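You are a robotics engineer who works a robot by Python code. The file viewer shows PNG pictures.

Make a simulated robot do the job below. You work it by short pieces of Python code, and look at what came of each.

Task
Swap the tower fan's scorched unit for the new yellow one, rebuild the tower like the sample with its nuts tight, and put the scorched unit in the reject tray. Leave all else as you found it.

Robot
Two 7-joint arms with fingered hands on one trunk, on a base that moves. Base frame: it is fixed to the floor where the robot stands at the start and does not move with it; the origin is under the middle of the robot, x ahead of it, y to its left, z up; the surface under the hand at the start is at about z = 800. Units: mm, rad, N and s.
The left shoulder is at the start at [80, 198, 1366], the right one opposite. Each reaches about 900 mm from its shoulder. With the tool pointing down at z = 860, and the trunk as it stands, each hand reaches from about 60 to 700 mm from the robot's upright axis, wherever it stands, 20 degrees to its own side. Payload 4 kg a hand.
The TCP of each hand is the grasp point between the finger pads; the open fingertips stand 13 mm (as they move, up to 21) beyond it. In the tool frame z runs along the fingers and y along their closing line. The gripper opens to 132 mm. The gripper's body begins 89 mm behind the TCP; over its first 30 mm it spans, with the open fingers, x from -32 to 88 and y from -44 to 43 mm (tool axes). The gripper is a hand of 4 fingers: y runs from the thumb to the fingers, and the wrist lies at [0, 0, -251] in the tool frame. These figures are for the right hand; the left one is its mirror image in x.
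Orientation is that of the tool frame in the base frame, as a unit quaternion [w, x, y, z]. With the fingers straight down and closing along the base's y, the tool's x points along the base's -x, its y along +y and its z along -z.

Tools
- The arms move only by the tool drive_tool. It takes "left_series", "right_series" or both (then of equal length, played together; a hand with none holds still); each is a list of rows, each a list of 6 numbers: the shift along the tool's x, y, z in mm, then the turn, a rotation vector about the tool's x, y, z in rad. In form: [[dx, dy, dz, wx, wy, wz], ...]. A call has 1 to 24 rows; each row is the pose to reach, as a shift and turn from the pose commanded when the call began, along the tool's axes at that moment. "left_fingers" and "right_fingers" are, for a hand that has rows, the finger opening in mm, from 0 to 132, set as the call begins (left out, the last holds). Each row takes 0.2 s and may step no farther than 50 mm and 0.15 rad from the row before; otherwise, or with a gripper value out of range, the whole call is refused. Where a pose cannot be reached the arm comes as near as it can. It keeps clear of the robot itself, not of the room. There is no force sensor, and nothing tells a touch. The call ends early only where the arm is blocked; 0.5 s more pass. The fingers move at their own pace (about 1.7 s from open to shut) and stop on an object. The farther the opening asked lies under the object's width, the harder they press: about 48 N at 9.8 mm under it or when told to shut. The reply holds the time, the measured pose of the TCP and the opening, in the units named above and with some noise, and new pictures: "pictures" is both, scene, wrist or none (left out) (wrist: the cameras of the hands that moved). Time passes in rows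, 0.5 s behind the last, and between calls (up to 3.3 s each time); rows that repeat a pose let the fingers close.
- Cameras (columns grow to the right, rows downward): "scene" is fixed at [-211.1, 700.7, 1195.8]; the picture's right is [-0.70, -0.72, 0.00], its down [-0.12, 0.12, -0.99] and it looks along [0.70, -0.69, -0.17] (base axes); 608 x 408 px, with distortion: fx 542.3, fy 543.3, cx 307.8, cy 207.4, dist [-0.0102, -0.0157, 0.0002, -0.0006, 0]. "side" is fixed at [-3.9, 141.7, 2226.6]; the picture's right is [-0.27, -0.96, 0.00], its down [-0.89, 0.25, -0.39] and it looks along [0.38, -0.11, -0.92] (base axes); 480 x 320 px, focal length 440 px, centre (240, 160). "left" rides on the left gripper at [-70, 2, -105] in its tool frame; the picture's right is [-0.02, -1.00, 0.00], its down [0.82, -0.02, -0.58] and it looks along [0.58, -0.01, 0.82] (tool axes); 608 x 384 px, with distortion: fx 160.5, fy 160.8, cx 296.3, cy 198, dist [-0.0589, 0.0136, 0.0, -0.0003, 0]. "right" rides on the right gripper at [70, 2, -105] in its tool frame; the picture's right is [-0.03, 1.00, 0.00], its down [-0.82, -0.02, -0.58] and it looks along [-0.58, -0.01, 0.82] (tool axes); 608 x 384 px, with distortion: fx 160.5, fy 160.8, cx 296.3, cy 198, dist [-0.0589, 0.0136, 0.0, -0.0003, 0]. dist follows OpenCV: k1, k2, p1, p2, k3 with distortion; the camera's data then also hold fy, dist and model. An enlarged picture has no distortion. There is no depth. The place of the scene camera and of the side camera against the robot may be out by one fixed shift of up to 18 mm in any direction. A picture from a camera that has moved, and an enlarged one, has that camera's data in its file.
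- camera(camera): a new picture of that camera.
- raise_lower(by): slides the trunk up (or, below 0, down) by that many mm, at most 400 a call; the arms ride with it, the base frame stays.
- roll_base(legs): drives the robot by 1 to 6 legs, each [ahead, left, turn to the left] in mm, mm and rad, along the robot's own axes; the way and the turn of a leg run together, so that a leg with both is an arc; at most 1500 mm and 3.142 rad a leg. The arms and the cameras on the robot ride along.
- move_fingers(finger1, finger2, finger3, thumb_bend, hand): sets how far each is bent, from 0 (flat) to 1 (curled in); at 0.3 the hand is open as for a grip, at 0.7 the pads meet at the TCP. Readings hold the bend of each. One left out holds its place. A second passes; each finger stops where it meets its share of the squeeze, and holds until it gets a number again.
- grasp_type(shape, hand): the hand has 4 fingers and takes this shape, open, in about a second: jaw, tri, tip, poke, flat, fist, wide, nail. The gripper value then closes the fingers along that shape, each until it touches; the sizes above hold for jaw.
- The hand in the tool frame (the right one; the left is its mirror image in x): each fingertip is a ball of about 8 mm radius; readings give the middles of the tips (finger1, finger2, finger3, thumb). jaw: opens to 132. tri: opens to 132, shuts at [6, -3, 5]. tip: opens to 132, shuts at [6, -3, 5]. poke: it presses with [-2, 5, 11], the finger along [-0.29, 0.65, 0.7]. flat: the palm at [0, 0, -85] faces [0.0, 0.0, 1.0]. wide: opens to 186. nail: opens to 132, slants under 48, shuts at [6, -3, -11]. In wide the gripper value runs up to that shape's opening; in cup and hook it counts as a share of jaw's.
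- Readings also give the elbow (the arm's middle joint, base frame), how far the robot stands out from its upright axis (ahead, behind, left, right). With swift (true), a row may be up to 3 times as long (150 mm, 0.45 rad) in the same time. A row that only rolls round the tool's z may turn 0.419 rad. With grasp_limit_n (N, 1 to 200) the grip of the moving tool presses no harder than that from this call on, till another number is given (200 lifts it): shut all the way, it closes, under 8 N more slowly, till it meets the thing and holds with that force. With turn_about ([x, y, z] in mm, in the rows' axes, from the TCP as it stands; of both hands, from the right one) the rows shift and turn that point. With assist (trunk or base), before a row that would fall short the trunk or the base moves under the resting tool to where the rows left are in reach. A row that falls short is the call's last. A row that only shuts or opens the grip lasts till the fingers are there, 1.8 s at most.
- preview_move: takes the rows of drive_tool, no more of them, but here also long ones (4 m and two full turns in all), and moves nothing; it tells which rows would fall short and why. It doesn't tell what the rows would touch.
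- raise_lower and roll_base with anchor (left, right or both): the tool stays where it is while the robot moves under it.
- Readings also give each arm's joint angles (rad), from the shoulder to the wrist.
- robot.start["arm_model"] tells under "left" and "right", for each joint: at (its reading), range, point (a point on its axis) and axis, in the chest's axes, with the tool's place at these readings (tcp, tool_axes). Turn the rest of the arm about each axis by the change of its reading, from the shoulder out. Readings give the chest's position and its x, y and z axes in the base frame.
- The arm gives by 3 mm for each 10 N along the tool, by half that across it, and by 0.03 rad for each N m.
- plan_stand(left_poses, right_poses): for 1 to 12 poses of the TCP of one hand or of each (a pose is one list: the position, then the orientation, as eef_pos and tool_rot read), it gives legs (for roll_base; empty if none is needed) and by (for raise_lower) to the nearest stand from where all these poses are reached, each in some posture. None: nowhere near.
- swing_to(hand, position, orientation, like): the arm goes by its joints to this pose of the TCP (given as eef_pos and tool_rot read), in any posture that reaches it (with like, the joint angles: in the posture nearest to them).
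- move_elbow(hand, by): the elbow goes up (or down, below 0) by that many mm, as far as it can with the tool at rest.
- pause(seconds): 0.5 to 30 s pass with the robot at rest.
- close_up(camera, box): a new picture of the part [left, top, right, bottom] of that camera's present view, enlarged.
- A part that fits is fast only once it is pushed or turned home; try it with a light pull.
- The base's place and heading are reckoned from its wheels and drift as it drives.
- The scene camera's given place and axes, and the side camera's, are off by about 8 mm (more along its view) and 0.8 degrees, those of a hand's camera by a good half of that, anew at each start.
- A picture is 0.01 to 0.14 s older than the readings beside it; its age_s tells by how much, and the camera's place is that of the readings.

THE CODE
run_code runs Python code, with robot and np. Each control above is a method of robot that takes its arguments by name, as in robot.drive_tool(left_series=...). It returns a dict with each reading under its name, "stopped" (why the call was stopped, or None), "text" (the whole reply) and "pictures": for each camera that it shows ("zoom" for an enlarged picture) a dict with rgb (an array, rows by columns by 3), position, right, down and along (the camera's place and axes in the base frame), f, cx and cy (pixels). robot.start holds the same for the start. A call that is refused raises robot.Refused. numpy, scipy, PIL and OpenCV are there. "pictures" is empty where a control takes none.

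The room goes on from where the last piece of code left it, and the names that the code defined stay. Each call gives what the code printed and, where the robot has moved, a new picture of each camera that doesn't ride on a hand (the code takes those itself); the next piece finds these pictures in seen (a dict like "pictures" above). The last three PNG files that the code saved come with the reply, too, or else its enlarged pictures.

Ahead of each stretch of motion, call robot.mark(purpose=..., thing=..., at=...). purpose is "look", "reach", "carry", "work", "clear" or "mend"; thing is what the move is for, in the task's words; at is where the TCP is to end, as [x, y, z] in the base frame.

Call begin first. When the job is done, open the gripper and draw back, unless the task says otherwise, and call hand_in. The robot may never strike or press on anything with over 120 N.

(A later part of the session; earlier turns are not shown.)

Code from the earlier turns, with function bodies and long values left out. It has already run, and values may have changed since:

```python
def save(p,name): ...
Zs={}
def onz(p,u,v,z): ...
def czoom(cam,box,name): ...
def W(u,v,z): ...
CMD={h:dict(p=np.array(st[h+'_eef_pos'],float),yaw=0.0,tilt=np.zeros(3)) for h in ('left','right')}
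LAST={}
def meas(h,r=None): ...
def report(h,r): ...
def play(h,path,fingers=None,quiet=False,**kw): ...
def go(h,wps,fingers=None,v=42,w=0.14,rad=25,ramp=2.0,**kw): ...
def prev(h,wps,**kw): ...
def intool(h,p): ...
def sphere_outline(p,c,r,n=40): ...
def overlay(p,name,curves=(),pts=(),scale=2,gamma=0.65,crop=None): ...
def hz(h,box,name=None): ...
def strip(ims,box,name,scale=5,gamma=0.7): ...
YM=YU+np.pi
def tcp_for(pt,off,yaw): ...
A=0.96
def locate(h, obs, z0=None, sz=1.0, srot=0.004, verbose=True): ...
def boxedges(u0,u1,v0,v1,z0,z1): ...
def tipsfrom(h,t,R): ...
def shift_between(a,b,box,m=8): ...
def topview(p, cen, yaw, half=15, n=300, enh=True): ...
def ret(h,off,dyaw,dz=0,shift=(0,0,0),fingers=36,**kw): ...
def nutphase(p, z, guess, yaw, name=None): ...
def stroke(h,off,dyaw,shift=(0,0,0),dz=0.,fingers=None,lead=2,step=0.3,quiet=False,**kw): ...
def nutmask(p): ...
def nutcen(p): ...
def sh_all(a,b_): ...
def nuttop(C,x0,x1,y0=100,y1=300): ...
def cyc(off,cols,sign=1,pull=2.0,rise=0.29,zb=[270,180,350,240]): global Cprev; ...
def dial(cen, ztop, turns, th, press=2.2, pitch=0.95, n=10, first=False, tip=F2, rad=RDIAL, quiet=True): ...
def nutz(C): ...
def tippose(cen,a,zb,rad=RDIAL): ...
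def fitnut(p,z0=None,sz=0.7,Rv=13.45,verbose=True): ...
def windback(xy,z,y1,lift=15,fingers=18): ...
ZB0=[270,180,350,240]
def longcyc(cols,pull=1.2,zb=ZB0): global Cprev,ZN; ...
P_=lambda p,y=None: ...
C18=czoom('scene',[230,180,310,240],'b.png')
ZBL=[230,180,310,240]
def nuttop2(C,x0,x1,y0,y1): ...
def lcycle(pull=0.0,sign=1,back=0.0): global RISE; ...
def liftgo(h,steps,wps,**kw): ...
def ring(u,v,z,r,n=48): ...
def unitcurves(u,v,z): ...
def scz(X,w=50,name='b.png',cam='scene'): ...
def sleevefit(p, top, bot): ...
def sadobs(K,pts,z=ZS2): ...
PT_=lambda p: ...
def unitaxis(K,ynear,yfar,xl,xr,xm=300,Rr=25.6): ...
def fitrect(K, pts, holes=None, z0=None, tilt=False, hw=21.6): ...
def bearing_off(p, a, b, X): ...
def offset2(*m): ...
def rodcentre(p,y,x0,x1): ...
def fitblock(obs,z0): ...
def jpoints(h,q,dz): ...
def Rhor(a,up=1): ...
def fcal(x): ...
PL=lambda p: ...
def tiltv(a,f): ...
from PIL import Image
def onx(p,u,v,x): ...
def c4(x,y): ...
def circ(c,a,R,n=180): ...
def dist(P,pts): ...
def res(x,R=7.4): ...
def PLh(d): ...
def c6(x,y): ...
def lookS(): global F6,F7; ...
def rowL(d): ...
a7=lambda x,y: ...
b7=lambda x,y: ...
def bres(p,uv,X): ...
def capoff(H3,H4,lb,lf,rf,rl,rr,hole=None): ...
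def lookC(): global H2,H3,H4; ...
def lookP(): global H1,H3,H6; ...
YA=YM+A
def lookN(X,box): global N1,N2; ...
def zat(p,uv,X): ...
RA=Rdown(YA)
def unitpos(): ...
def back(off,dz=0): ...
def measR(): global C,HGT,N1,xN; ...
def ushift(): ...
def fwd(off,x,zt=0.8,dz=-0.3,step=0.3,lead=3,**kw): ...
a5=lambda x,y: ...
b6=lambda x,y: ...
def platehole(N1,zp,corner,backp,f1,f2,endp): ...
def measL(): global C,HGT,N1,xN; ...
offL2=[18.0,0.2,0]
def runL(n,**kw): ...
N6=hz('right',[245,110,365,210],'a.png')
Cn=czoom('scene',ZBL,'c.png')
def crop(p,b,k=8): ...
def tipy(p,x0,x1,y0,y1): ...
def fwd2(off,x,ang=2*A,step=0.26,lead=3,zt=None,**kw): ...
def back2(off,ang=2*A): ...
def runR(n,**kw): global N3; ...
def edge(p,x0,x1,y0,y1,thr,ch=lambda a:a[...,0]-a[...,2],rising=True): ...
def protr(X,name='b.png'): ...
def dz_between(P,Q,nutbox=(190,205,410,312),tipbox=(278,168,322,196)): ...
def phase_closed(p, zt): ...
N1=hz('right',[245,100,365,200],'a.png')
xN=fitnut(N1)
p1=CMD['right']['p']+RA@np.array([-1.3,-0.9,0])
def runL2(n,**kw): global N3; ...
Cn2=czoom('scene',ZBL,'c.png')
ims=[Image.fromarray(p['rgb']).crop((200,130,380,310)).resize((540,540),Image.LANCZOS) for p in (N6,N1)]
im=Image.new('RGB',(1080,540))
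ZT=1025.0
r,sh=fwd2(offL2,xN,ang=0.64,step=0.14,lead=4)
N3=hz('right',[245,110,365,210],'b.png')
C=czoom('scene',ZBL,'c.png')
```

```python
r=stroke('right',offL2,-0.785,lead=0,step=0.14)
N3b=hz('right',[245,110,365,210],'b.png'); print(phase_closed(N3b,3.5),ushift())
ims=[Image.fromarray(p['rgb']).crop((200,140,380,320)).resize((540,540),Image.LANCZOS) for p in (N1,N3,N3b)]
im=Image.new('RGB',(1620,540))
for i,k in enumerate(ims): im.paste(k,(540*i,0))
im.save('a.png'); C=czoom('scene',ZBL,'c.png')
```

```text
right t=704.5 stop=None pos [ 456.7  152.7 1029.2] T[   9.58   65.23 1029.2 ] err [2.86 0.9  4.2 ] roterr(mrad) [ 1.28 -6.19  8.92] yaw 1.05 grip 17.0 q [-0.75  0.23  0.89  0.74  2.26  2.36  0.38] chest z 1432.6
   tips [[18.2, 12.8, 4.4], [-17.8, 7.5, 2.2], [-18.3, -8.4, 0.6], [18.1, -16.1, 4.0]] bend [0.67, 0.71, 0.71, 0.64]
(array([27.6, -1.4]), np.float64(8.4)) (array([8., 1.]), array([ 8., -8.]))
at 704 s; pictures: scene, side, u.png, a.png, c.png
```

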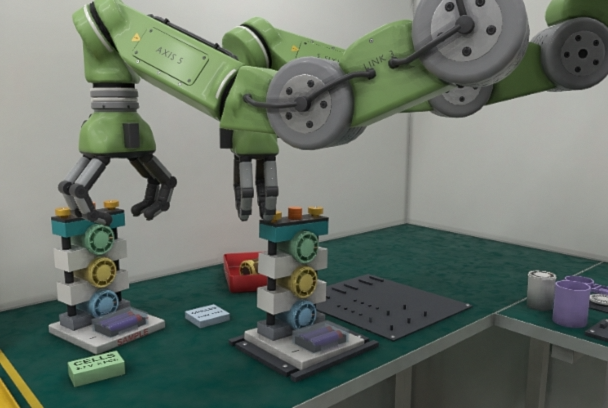

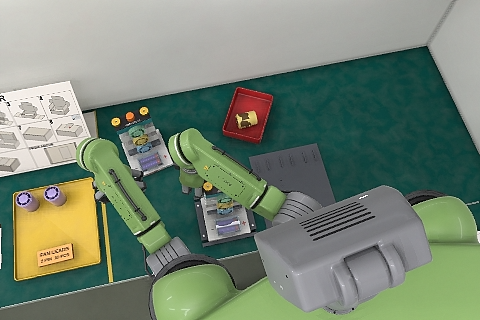

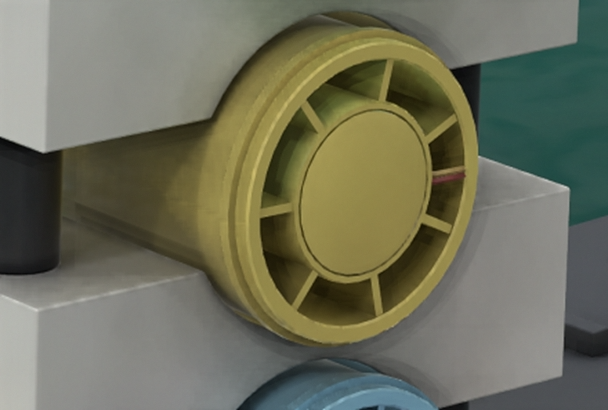

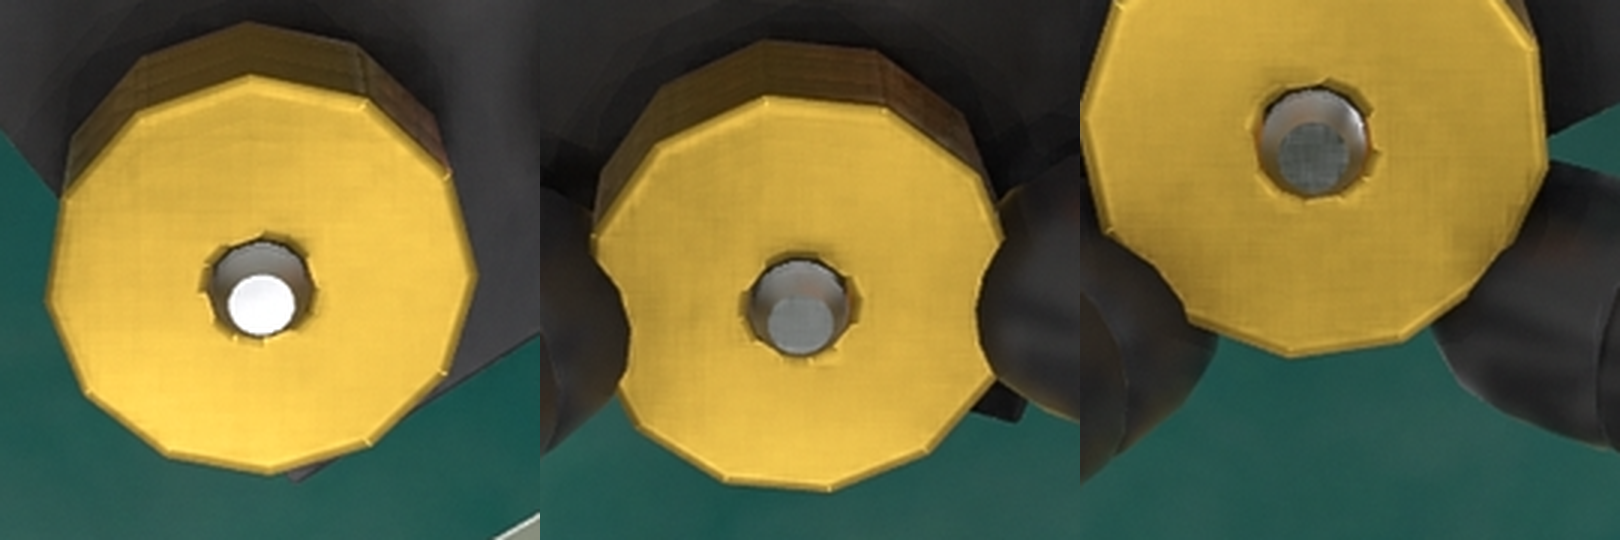

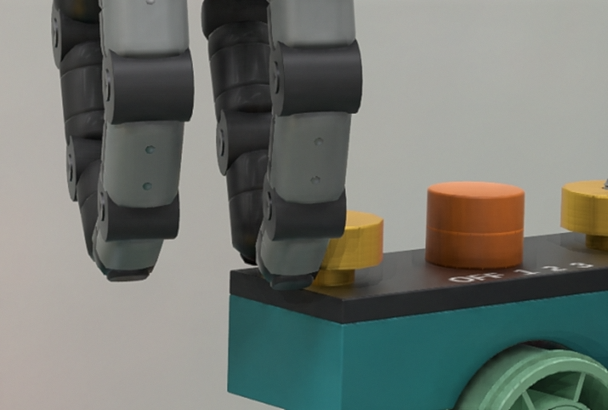

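```python
B1=czoom('scene',[220,295,380,402],'a.png')
B2=czoom('side',[180,180,280,247],'b.png')
save(N3b,'c.png')
zt=zat(C,(345,218),W(0,36,1030)); print(zt)
for z in (-1,0,1,2): print(z,onz(N3b,278,187,z))
print(LAST['r']['text'])
```

```text
1029.0317835968292
-1 [29.93 -1.83 -1.  ]
0 [29.54 -1.83  0.  ]
1 [29.15 -1.82  1.  ]
2 [28.77 -1.82  2.  ]
clock: 704.5
left_eef_pos: [487.3, 360.1, 1040.7]
left_tool_rot: [0.0, 0.0, 1.0, 0.001]
left_grip_width: 47.2
left_shape: nail
left_bend: [0.6, 0.6, 0.6, 0.43]
left_fingertips: [[-18.2, 31.4, -10.6], [18.2, 30.3, -11.1], [18.1, -31.0, -10.8], [-18.2, -30.7, -10.9]]
left_joint angles: [0.377, -0.099, 1.059, 1.044, 1.117, -2.667, 2.311]
left_elbow: [211.3, 249.8, 1198.7]
right_eef_pos: [456.7, 152.7, 1029.2]
right_tool_rot: [0.003, -0.506, 0.863, -0.001]
right_grip_width: 17.0
right_shape: jaw
right_bend: [0.67, 0.71, 0.71, 0.64]
right_fingertips: [[18.2, 12.8, 4.4], [-17.8, 7.5, 2.2], [-18.3, -8.4, 0.6], [18.1, -16.1, 4.0]]
right_joint angles: [-0.752, 0.234, 0.885, 0.745, 2.257, 2.36, 0.38]
right_elbow: [228.6, -56.5, 1229.9]
right joints allow a turn about the tool's z of: [2.793, -3.491]
trunk travel left (down, up): [-840.0, 0.0]
robot x, y, heading: [0.5, -2.5, -0.0]
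stands out: [582.0, 275.0, 438.0, 290.0]
chest position: [5.1, 4.2, 1432.6]
chest axes: [[1.0, 0.0, -0.0033], [0.0, 1.0, -0.0024], [0.0033, 0.0024, 1.0]]
at 704 s; pictures: a.png, b.png, c.png
```

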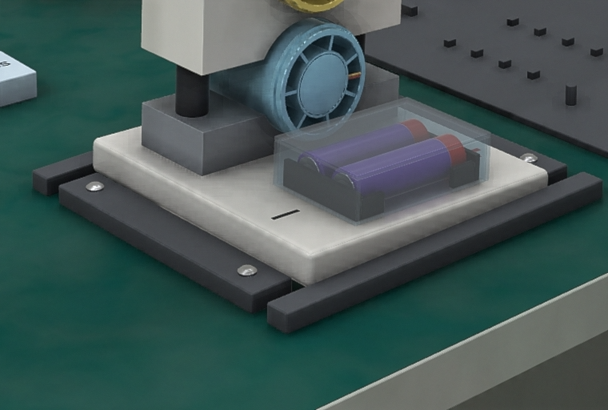

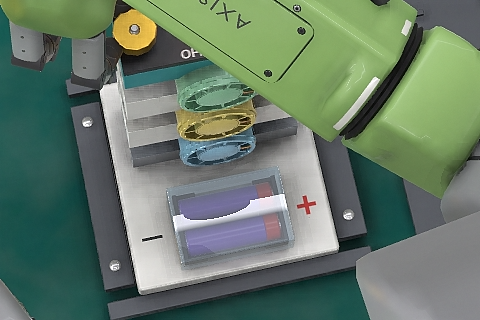

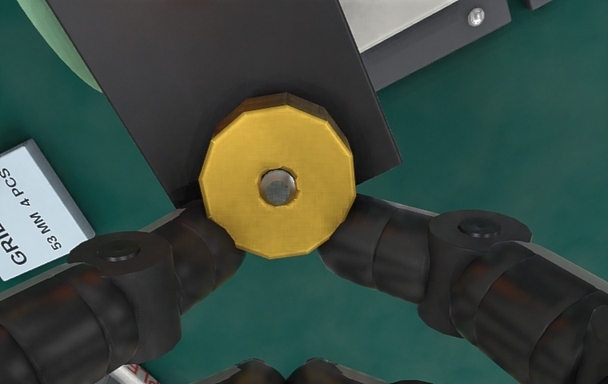

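```python
p1=CMD['right']['p'].copy(); y1=CMD['right']['yaw']
d=np.array([1.5,11.5,0])
robot.mark(purpose='mend',thing='tower fan',at=[float(x) for x in p1+d])
r=play('right',[P_(p1+d*k,y1+0.03*k) for k in (0.08,0.2,0.34,0.48,0.62,0.75,0.86,0.94,1.0)])
B1=czoom('scene',[220,295,380,402],'a.png')
N3=hz('right',[245,110,365,210],'b.png'); print(phase_closed(N3,2.5),ushift())
save(B1,'a.png'); save(N3,'b.png'); C=czoom('scene',ZBL,'c.png')
```

```text
right t=706.8 stop=None pos [ 456.7  162.7 1026.9] T[   9.04   75.22 1026.9 ] err [ 1.36 -0.6   1.9 ] roterr(mrad) [-4.46 -0.34  2.23] yaw 1.08 grip 15.5 q [-0.77  0.28  0.84  0.72  2.27  2.34  0.39] chest z 1432.5
   tips [[18.2, 13.9, 4.1], [-18.0, 10.6, 4.2], [-18.0, -12.8, 4.3], [18.1, -16.3, 4.5]] bend [0.67, 0.69, 0.68, 0.65]
(array([29.4, -2.6]), np.float64(8.3)) (array([ 4.3, -0.5]), array([ 3.5, -0.8]))
at 707 s; pictures: scene, side, a.png, b.png, c.png
```

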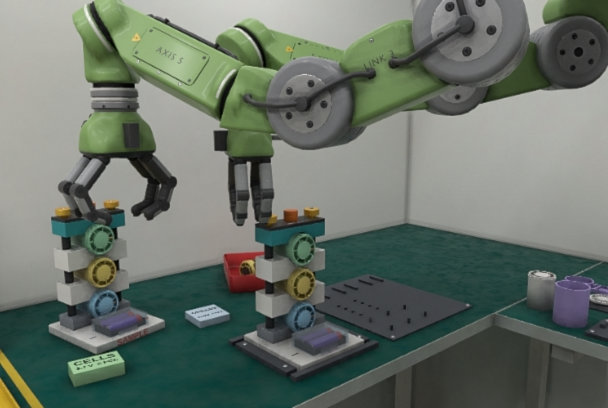

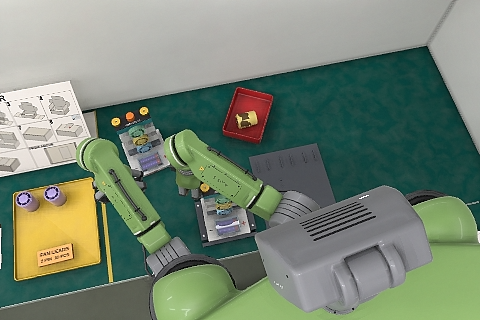

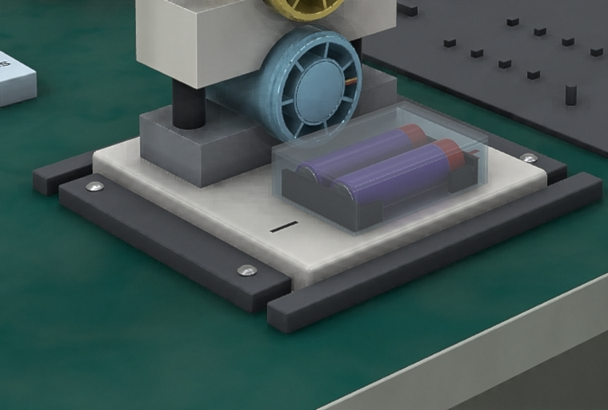

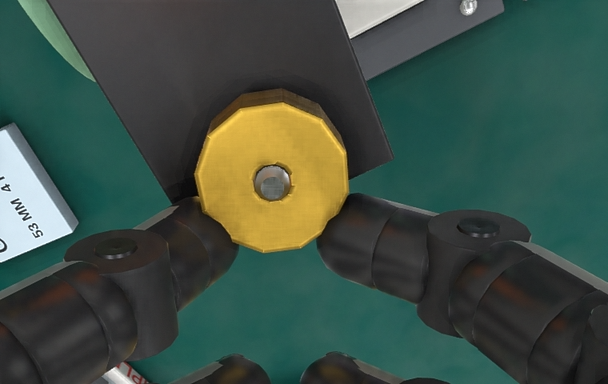

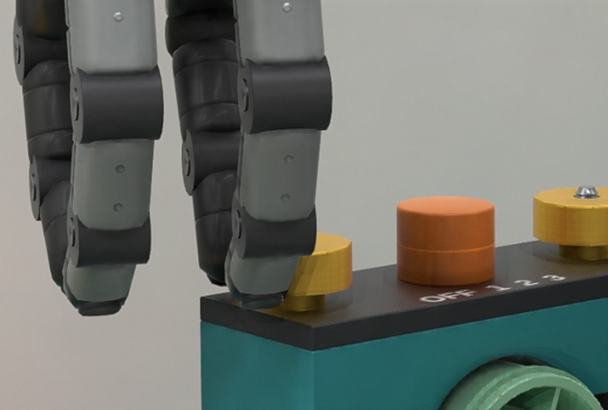

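```python
p1=CMD['right']['p'].copy(); y1=CMD['right']['yaw']
robot.mark(purpose='clear',thing='left nut',at=[float(x) for x in p1+[0,1,36]])
path=[P_(p1+k,y1) for k in ([0,0.4,0],[0,0.8,0.3],[0,1,2],[0,1,8],[0,1,18],[0,1,29],[0,1,36])]
r=play('right',path,fingers=38)
Cn3=czoom('scene',ZBL,'c.png'); CR3=czoom('scene',ZB0,'c.png')
ims=[crop(p,(245,218,355,263)) for p in (C18,Cn2,Cn3)]
im=Image.new('RGB',(ims[0].width,ims[0].height*3))
for i,k in enumerate(ims): im.paste(k,(0,i*k.height))
im.save('a.png')
print('tip',shift_between(C18,Cn3,(283,231,299,240),m=5),'front edge',shift_between(C18,Cn3,(285,248,345,262),m=5))
print('tip',shift_between(Cn2,Cn3,(283,233,299,242),m=5),'front edge',shift_between(Cn2,Cn3,(285,250,345,264),m=5))
print(ushift())
T1=czoom('scene',[200,195,395,390],'b.png')
save(Zs['top'],'c.png')
```

```text
right t=709.3 stop=None pos [ 453.4  163.5 1061.8] T[   5.7    75.84 1061.8 ] err [-1.94 -0.8   0.8 ] roterr(mrad) [-3.78  2.4  -3.94] yaw 1.08 grip 38.5 q [-0.77  0.28  0.97  0.64  2.21  2.43  0.33] chest z 1433.8
   tips [[17.2, 26.7, 4.9], [-18.2, 27.2, 6.1], [-18.3, -26.7, 5.1], [18.3, -26.7, 4.9]] bend [0.59, 0.58, 0.59, 0.58]
tip (array([1.  , 1.17]), 0.88) front edge (array([-1.67,  1.17]), 0.76)
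tip (array([ 1.33, -0.33]), 0.8) front edge (array([ 4.5, -0.5]), 0.93)
(array([ 2. , -0.3]), array([ 2. , -0.5]))
at 709 s; pictures: scene, side, u.png, b.png, c.png
```

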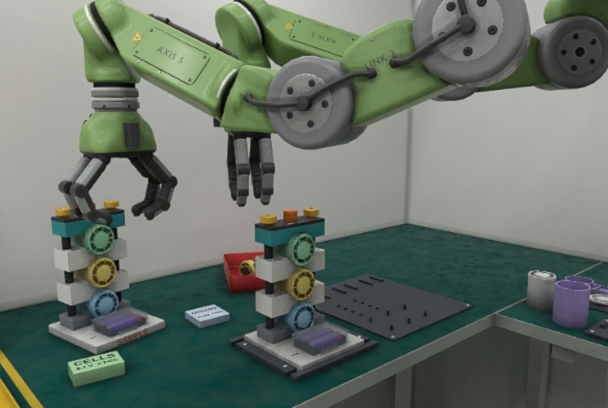

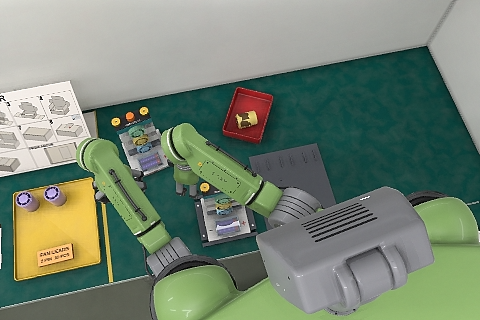

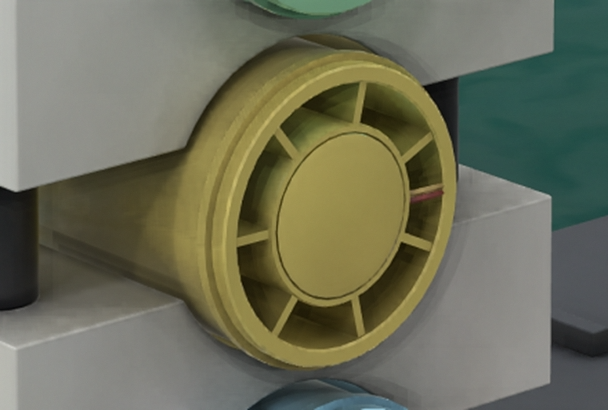

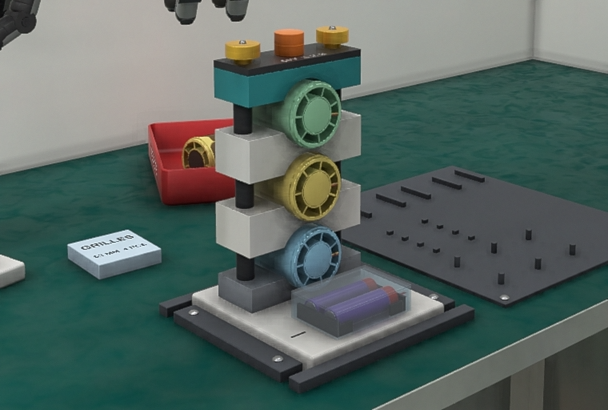

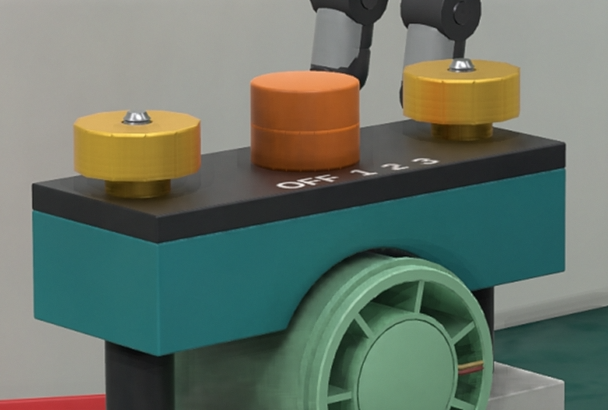

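```python
Z0=Zs['top']; print(Z0['f'],Z0['cx'],Z0['cy'])
s=Z0['f']/542.3; l=307.8-Z0['cx']/s; t=207.4-Z0['cy']/s; print(s,l,t,608/s,410/s)
box=[int(round(l)),int(round(t)),int(round(l+608/s)),int(round(t+410/s))]; print(box)
Z1=czoom('scene',box,'a.png')
def pair(b,k=6):
    a_,b_=crop(Z0,b,k),crop(Z1,b,k); im=Image.new('RGB',(a_.width,a_.height*2)); im.paste(a_,(0,0)); im.paste(b_,(0,a_.height)); return im
L_=pair((65,100,210,160),5); R_=pair((392,48,537,108),5)
im=Image.new('RGB',(L_.width*2,L_.height)); im.paste(L_,(0,0)); im.paste(R_,(L_.width,0)); im.save('b.png')
S1=czoom('scene',[48,192,128,246],'c.png')
```

```text
4120.9 438.9 60.0
7.598930481283422 250.0418719211823 199.50415200562983 80.01125967628431 53.95496129486278
[250, 200, 330, 253]
at 709 s; pictures: a.png, b.png, c.png
```

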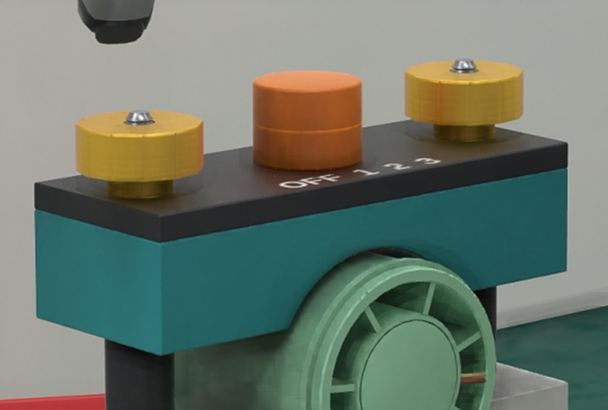

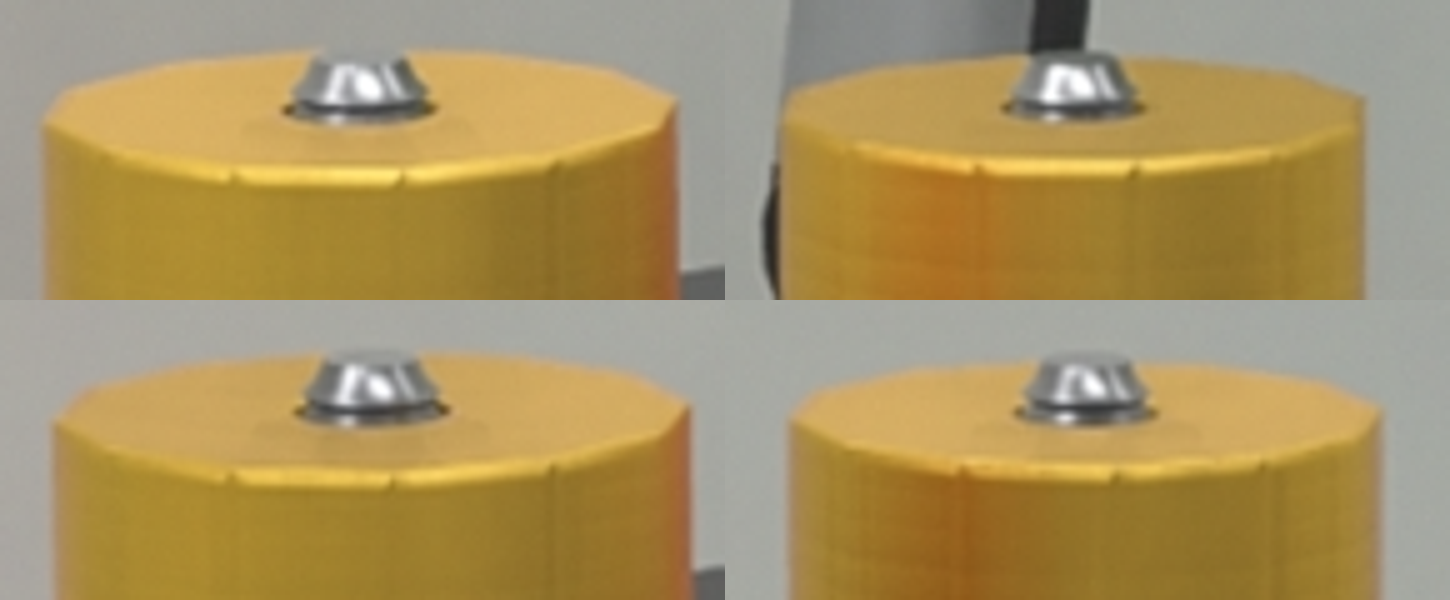

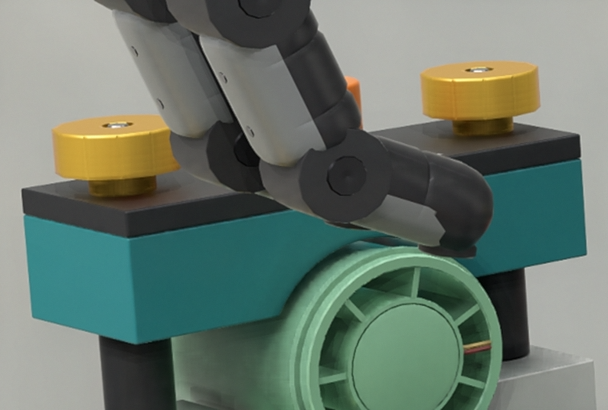

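```python
p1=CMD['right']['p'].copy(); y1=CMD['right']['yaw']
parkR=np.array([450.,-270,1060])
w_=[(p1+[0,-40,10],y1),(parkR,0.7)]
prev('right',w_)
robot.mark(purpose='clear',thing='tower fan',at=[float(x) for x in parkR])
r=go('right',w_,fingers=110,v=40,rad=30,ramp=3)
T1=czoom('scene',[190,195,400,390],'a.png')
T2=czoom('side',[165,150,285,250],'b.png')
T3=czoom('side',[205,80,295,150],'c.png')
```

```text
13 every row is in reach
right fingertips at the last pose, as now bent (base frame): [[418.0, -261.0, 1056.0], [445.0, -238.0, 1055.0], [480.0, -279.0, 1056.0], [453.0, -302.0, 1056.0]]
right t=712.6 stop=None pos [ 450.3 -269.6 1063. ] T[  26.03 -356.8  1063.  ] err [0.3 0.4 3. ] roterr(mrad) [ 0.69 -1.88  2.33] yaw 0.70 grip 109.2 q [ 0.2  -0.52  1.54  0.96  2.06  2.62 -0.4 ] chest z 1427.6
   tips [[18.5, 62.8, 5.4], [-17.9, 62.1, 5.0], [-17.8, -63.5, 5.4], [19.0, -62.9, 5.0]] bend [0.37, 0.37, 0.37, 0.38]
at 713 s; pictures: scene, side, a.png, b.png, c.png
```

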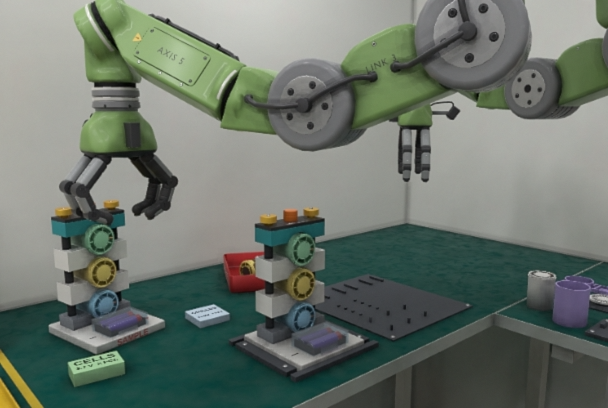

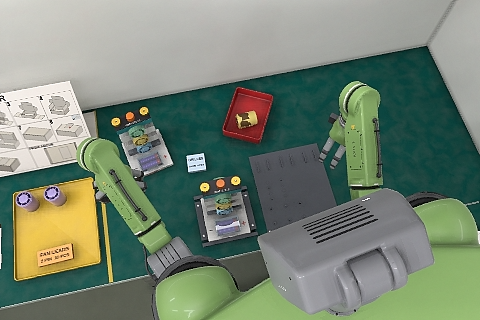

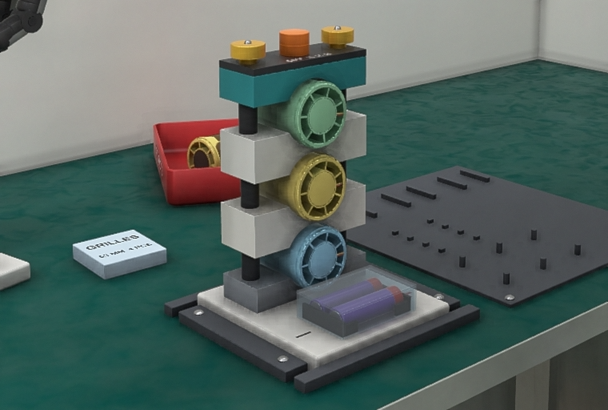

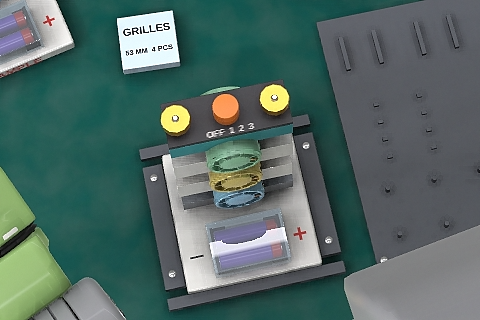

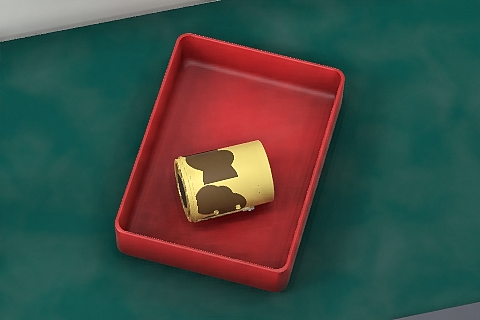

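```python
a_=czoom('scene',[20,200,190,352],'a.png'); b_=czoom('scene',[215,200,385,385],'a.png')
im=Image.new('RGB',(a_['rgb'].shape[1]+b_['rgb'].shape[1],max(a_['rgb'].shape[0],b_['rgb'].shape[0]))); im.paste(Image.fromarray(a_['rgb']),(0,0)); im.paste(Image.fromarray(b_['rgb']),(a_['rgb'].shape[1],0)); im.save('a.png')
s0,s1=robot.start['pictures']['scene']['rgb'],seen['scene']['rgb']; d0,d1=robot.start['pictures']['side']['rgb'],seen['side']['rgb']
im=Image.new('RGB',(1216,728)); im.paste(Image.fromarray(s0),(0,0)); im.paste(Image.fromarray(s1),(608,0)); im.paste(Image.fromarray(d0),(0,408)); im.paste(Image.fromarray(d1),(608,408)); im.save('b.png')
U=[scz(W(-32,0,z),40,'c.png') for z in (967,912,857)]
im=Image.new('RGB',(608*3,410))
for i,k in enumerate(U): im.paste(Image.fromarray(k['rgb']),(608*i,0))
im.save('c.png')
```

```text
at 713 s; pictures: a.png, b.png, c.png
```

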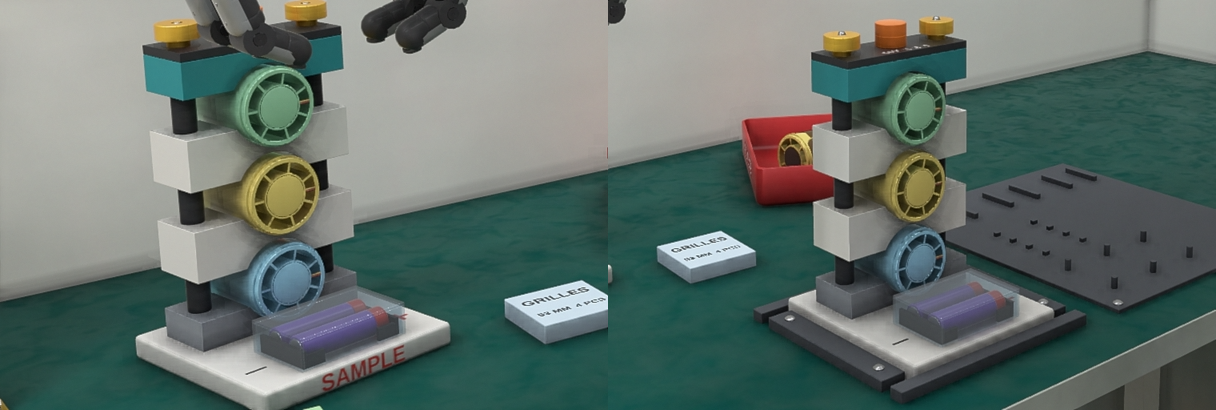

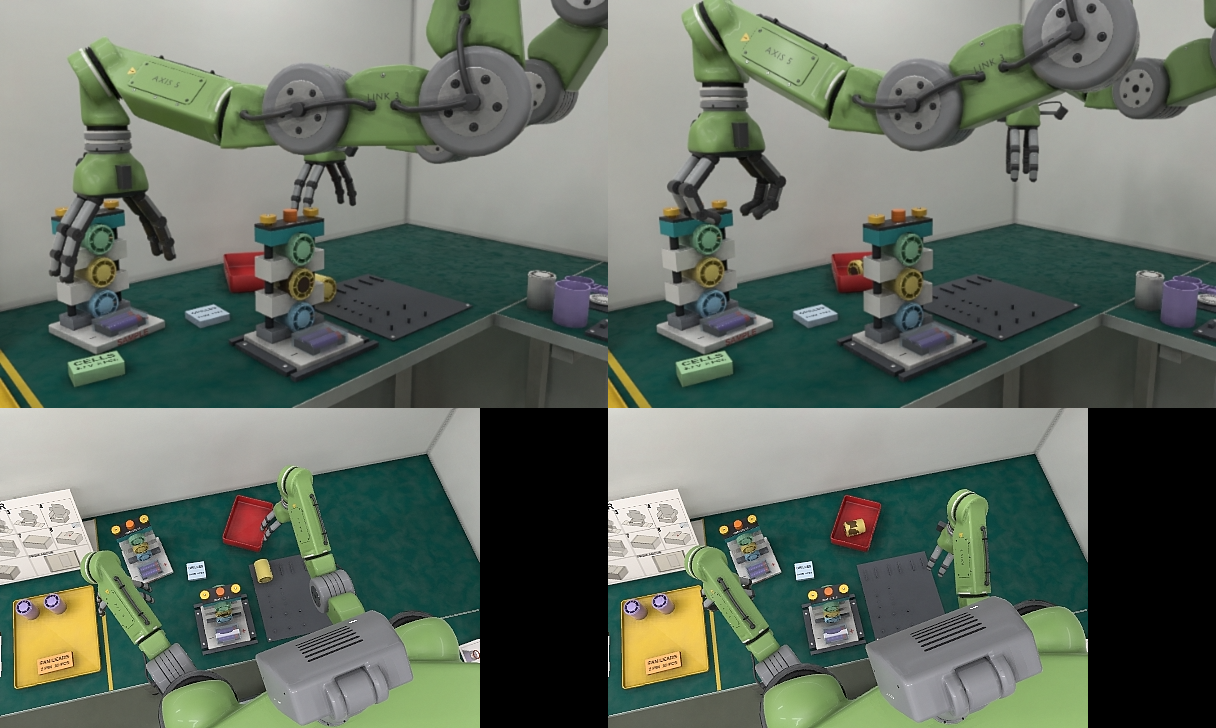

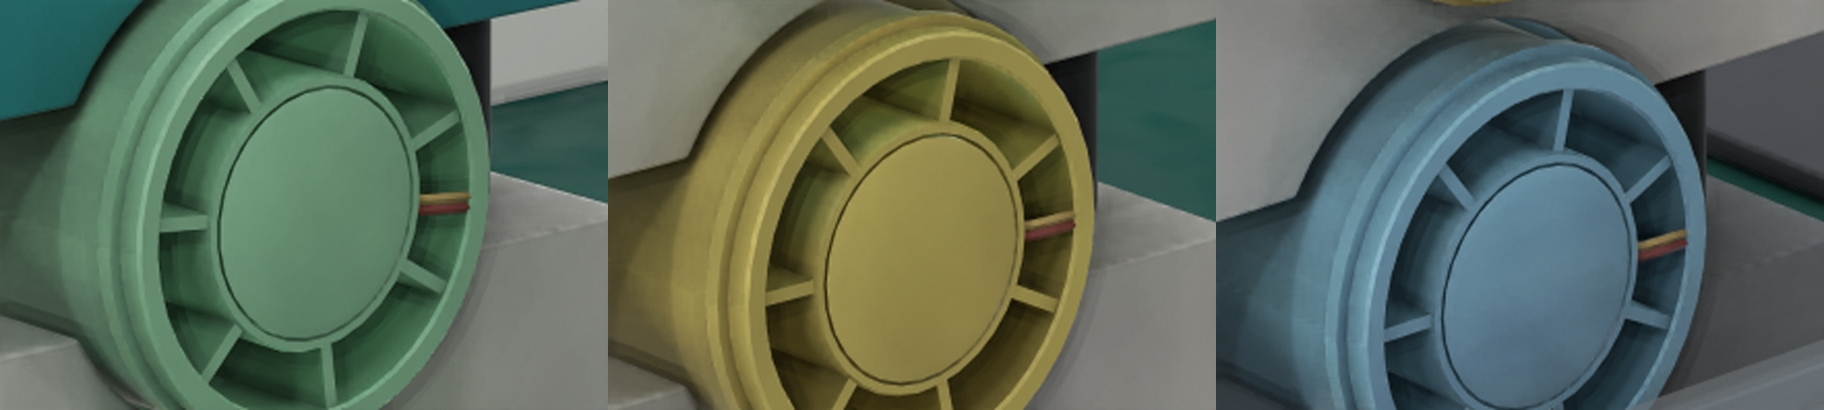

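Request:
hand_in()

```text
Handed in.
```

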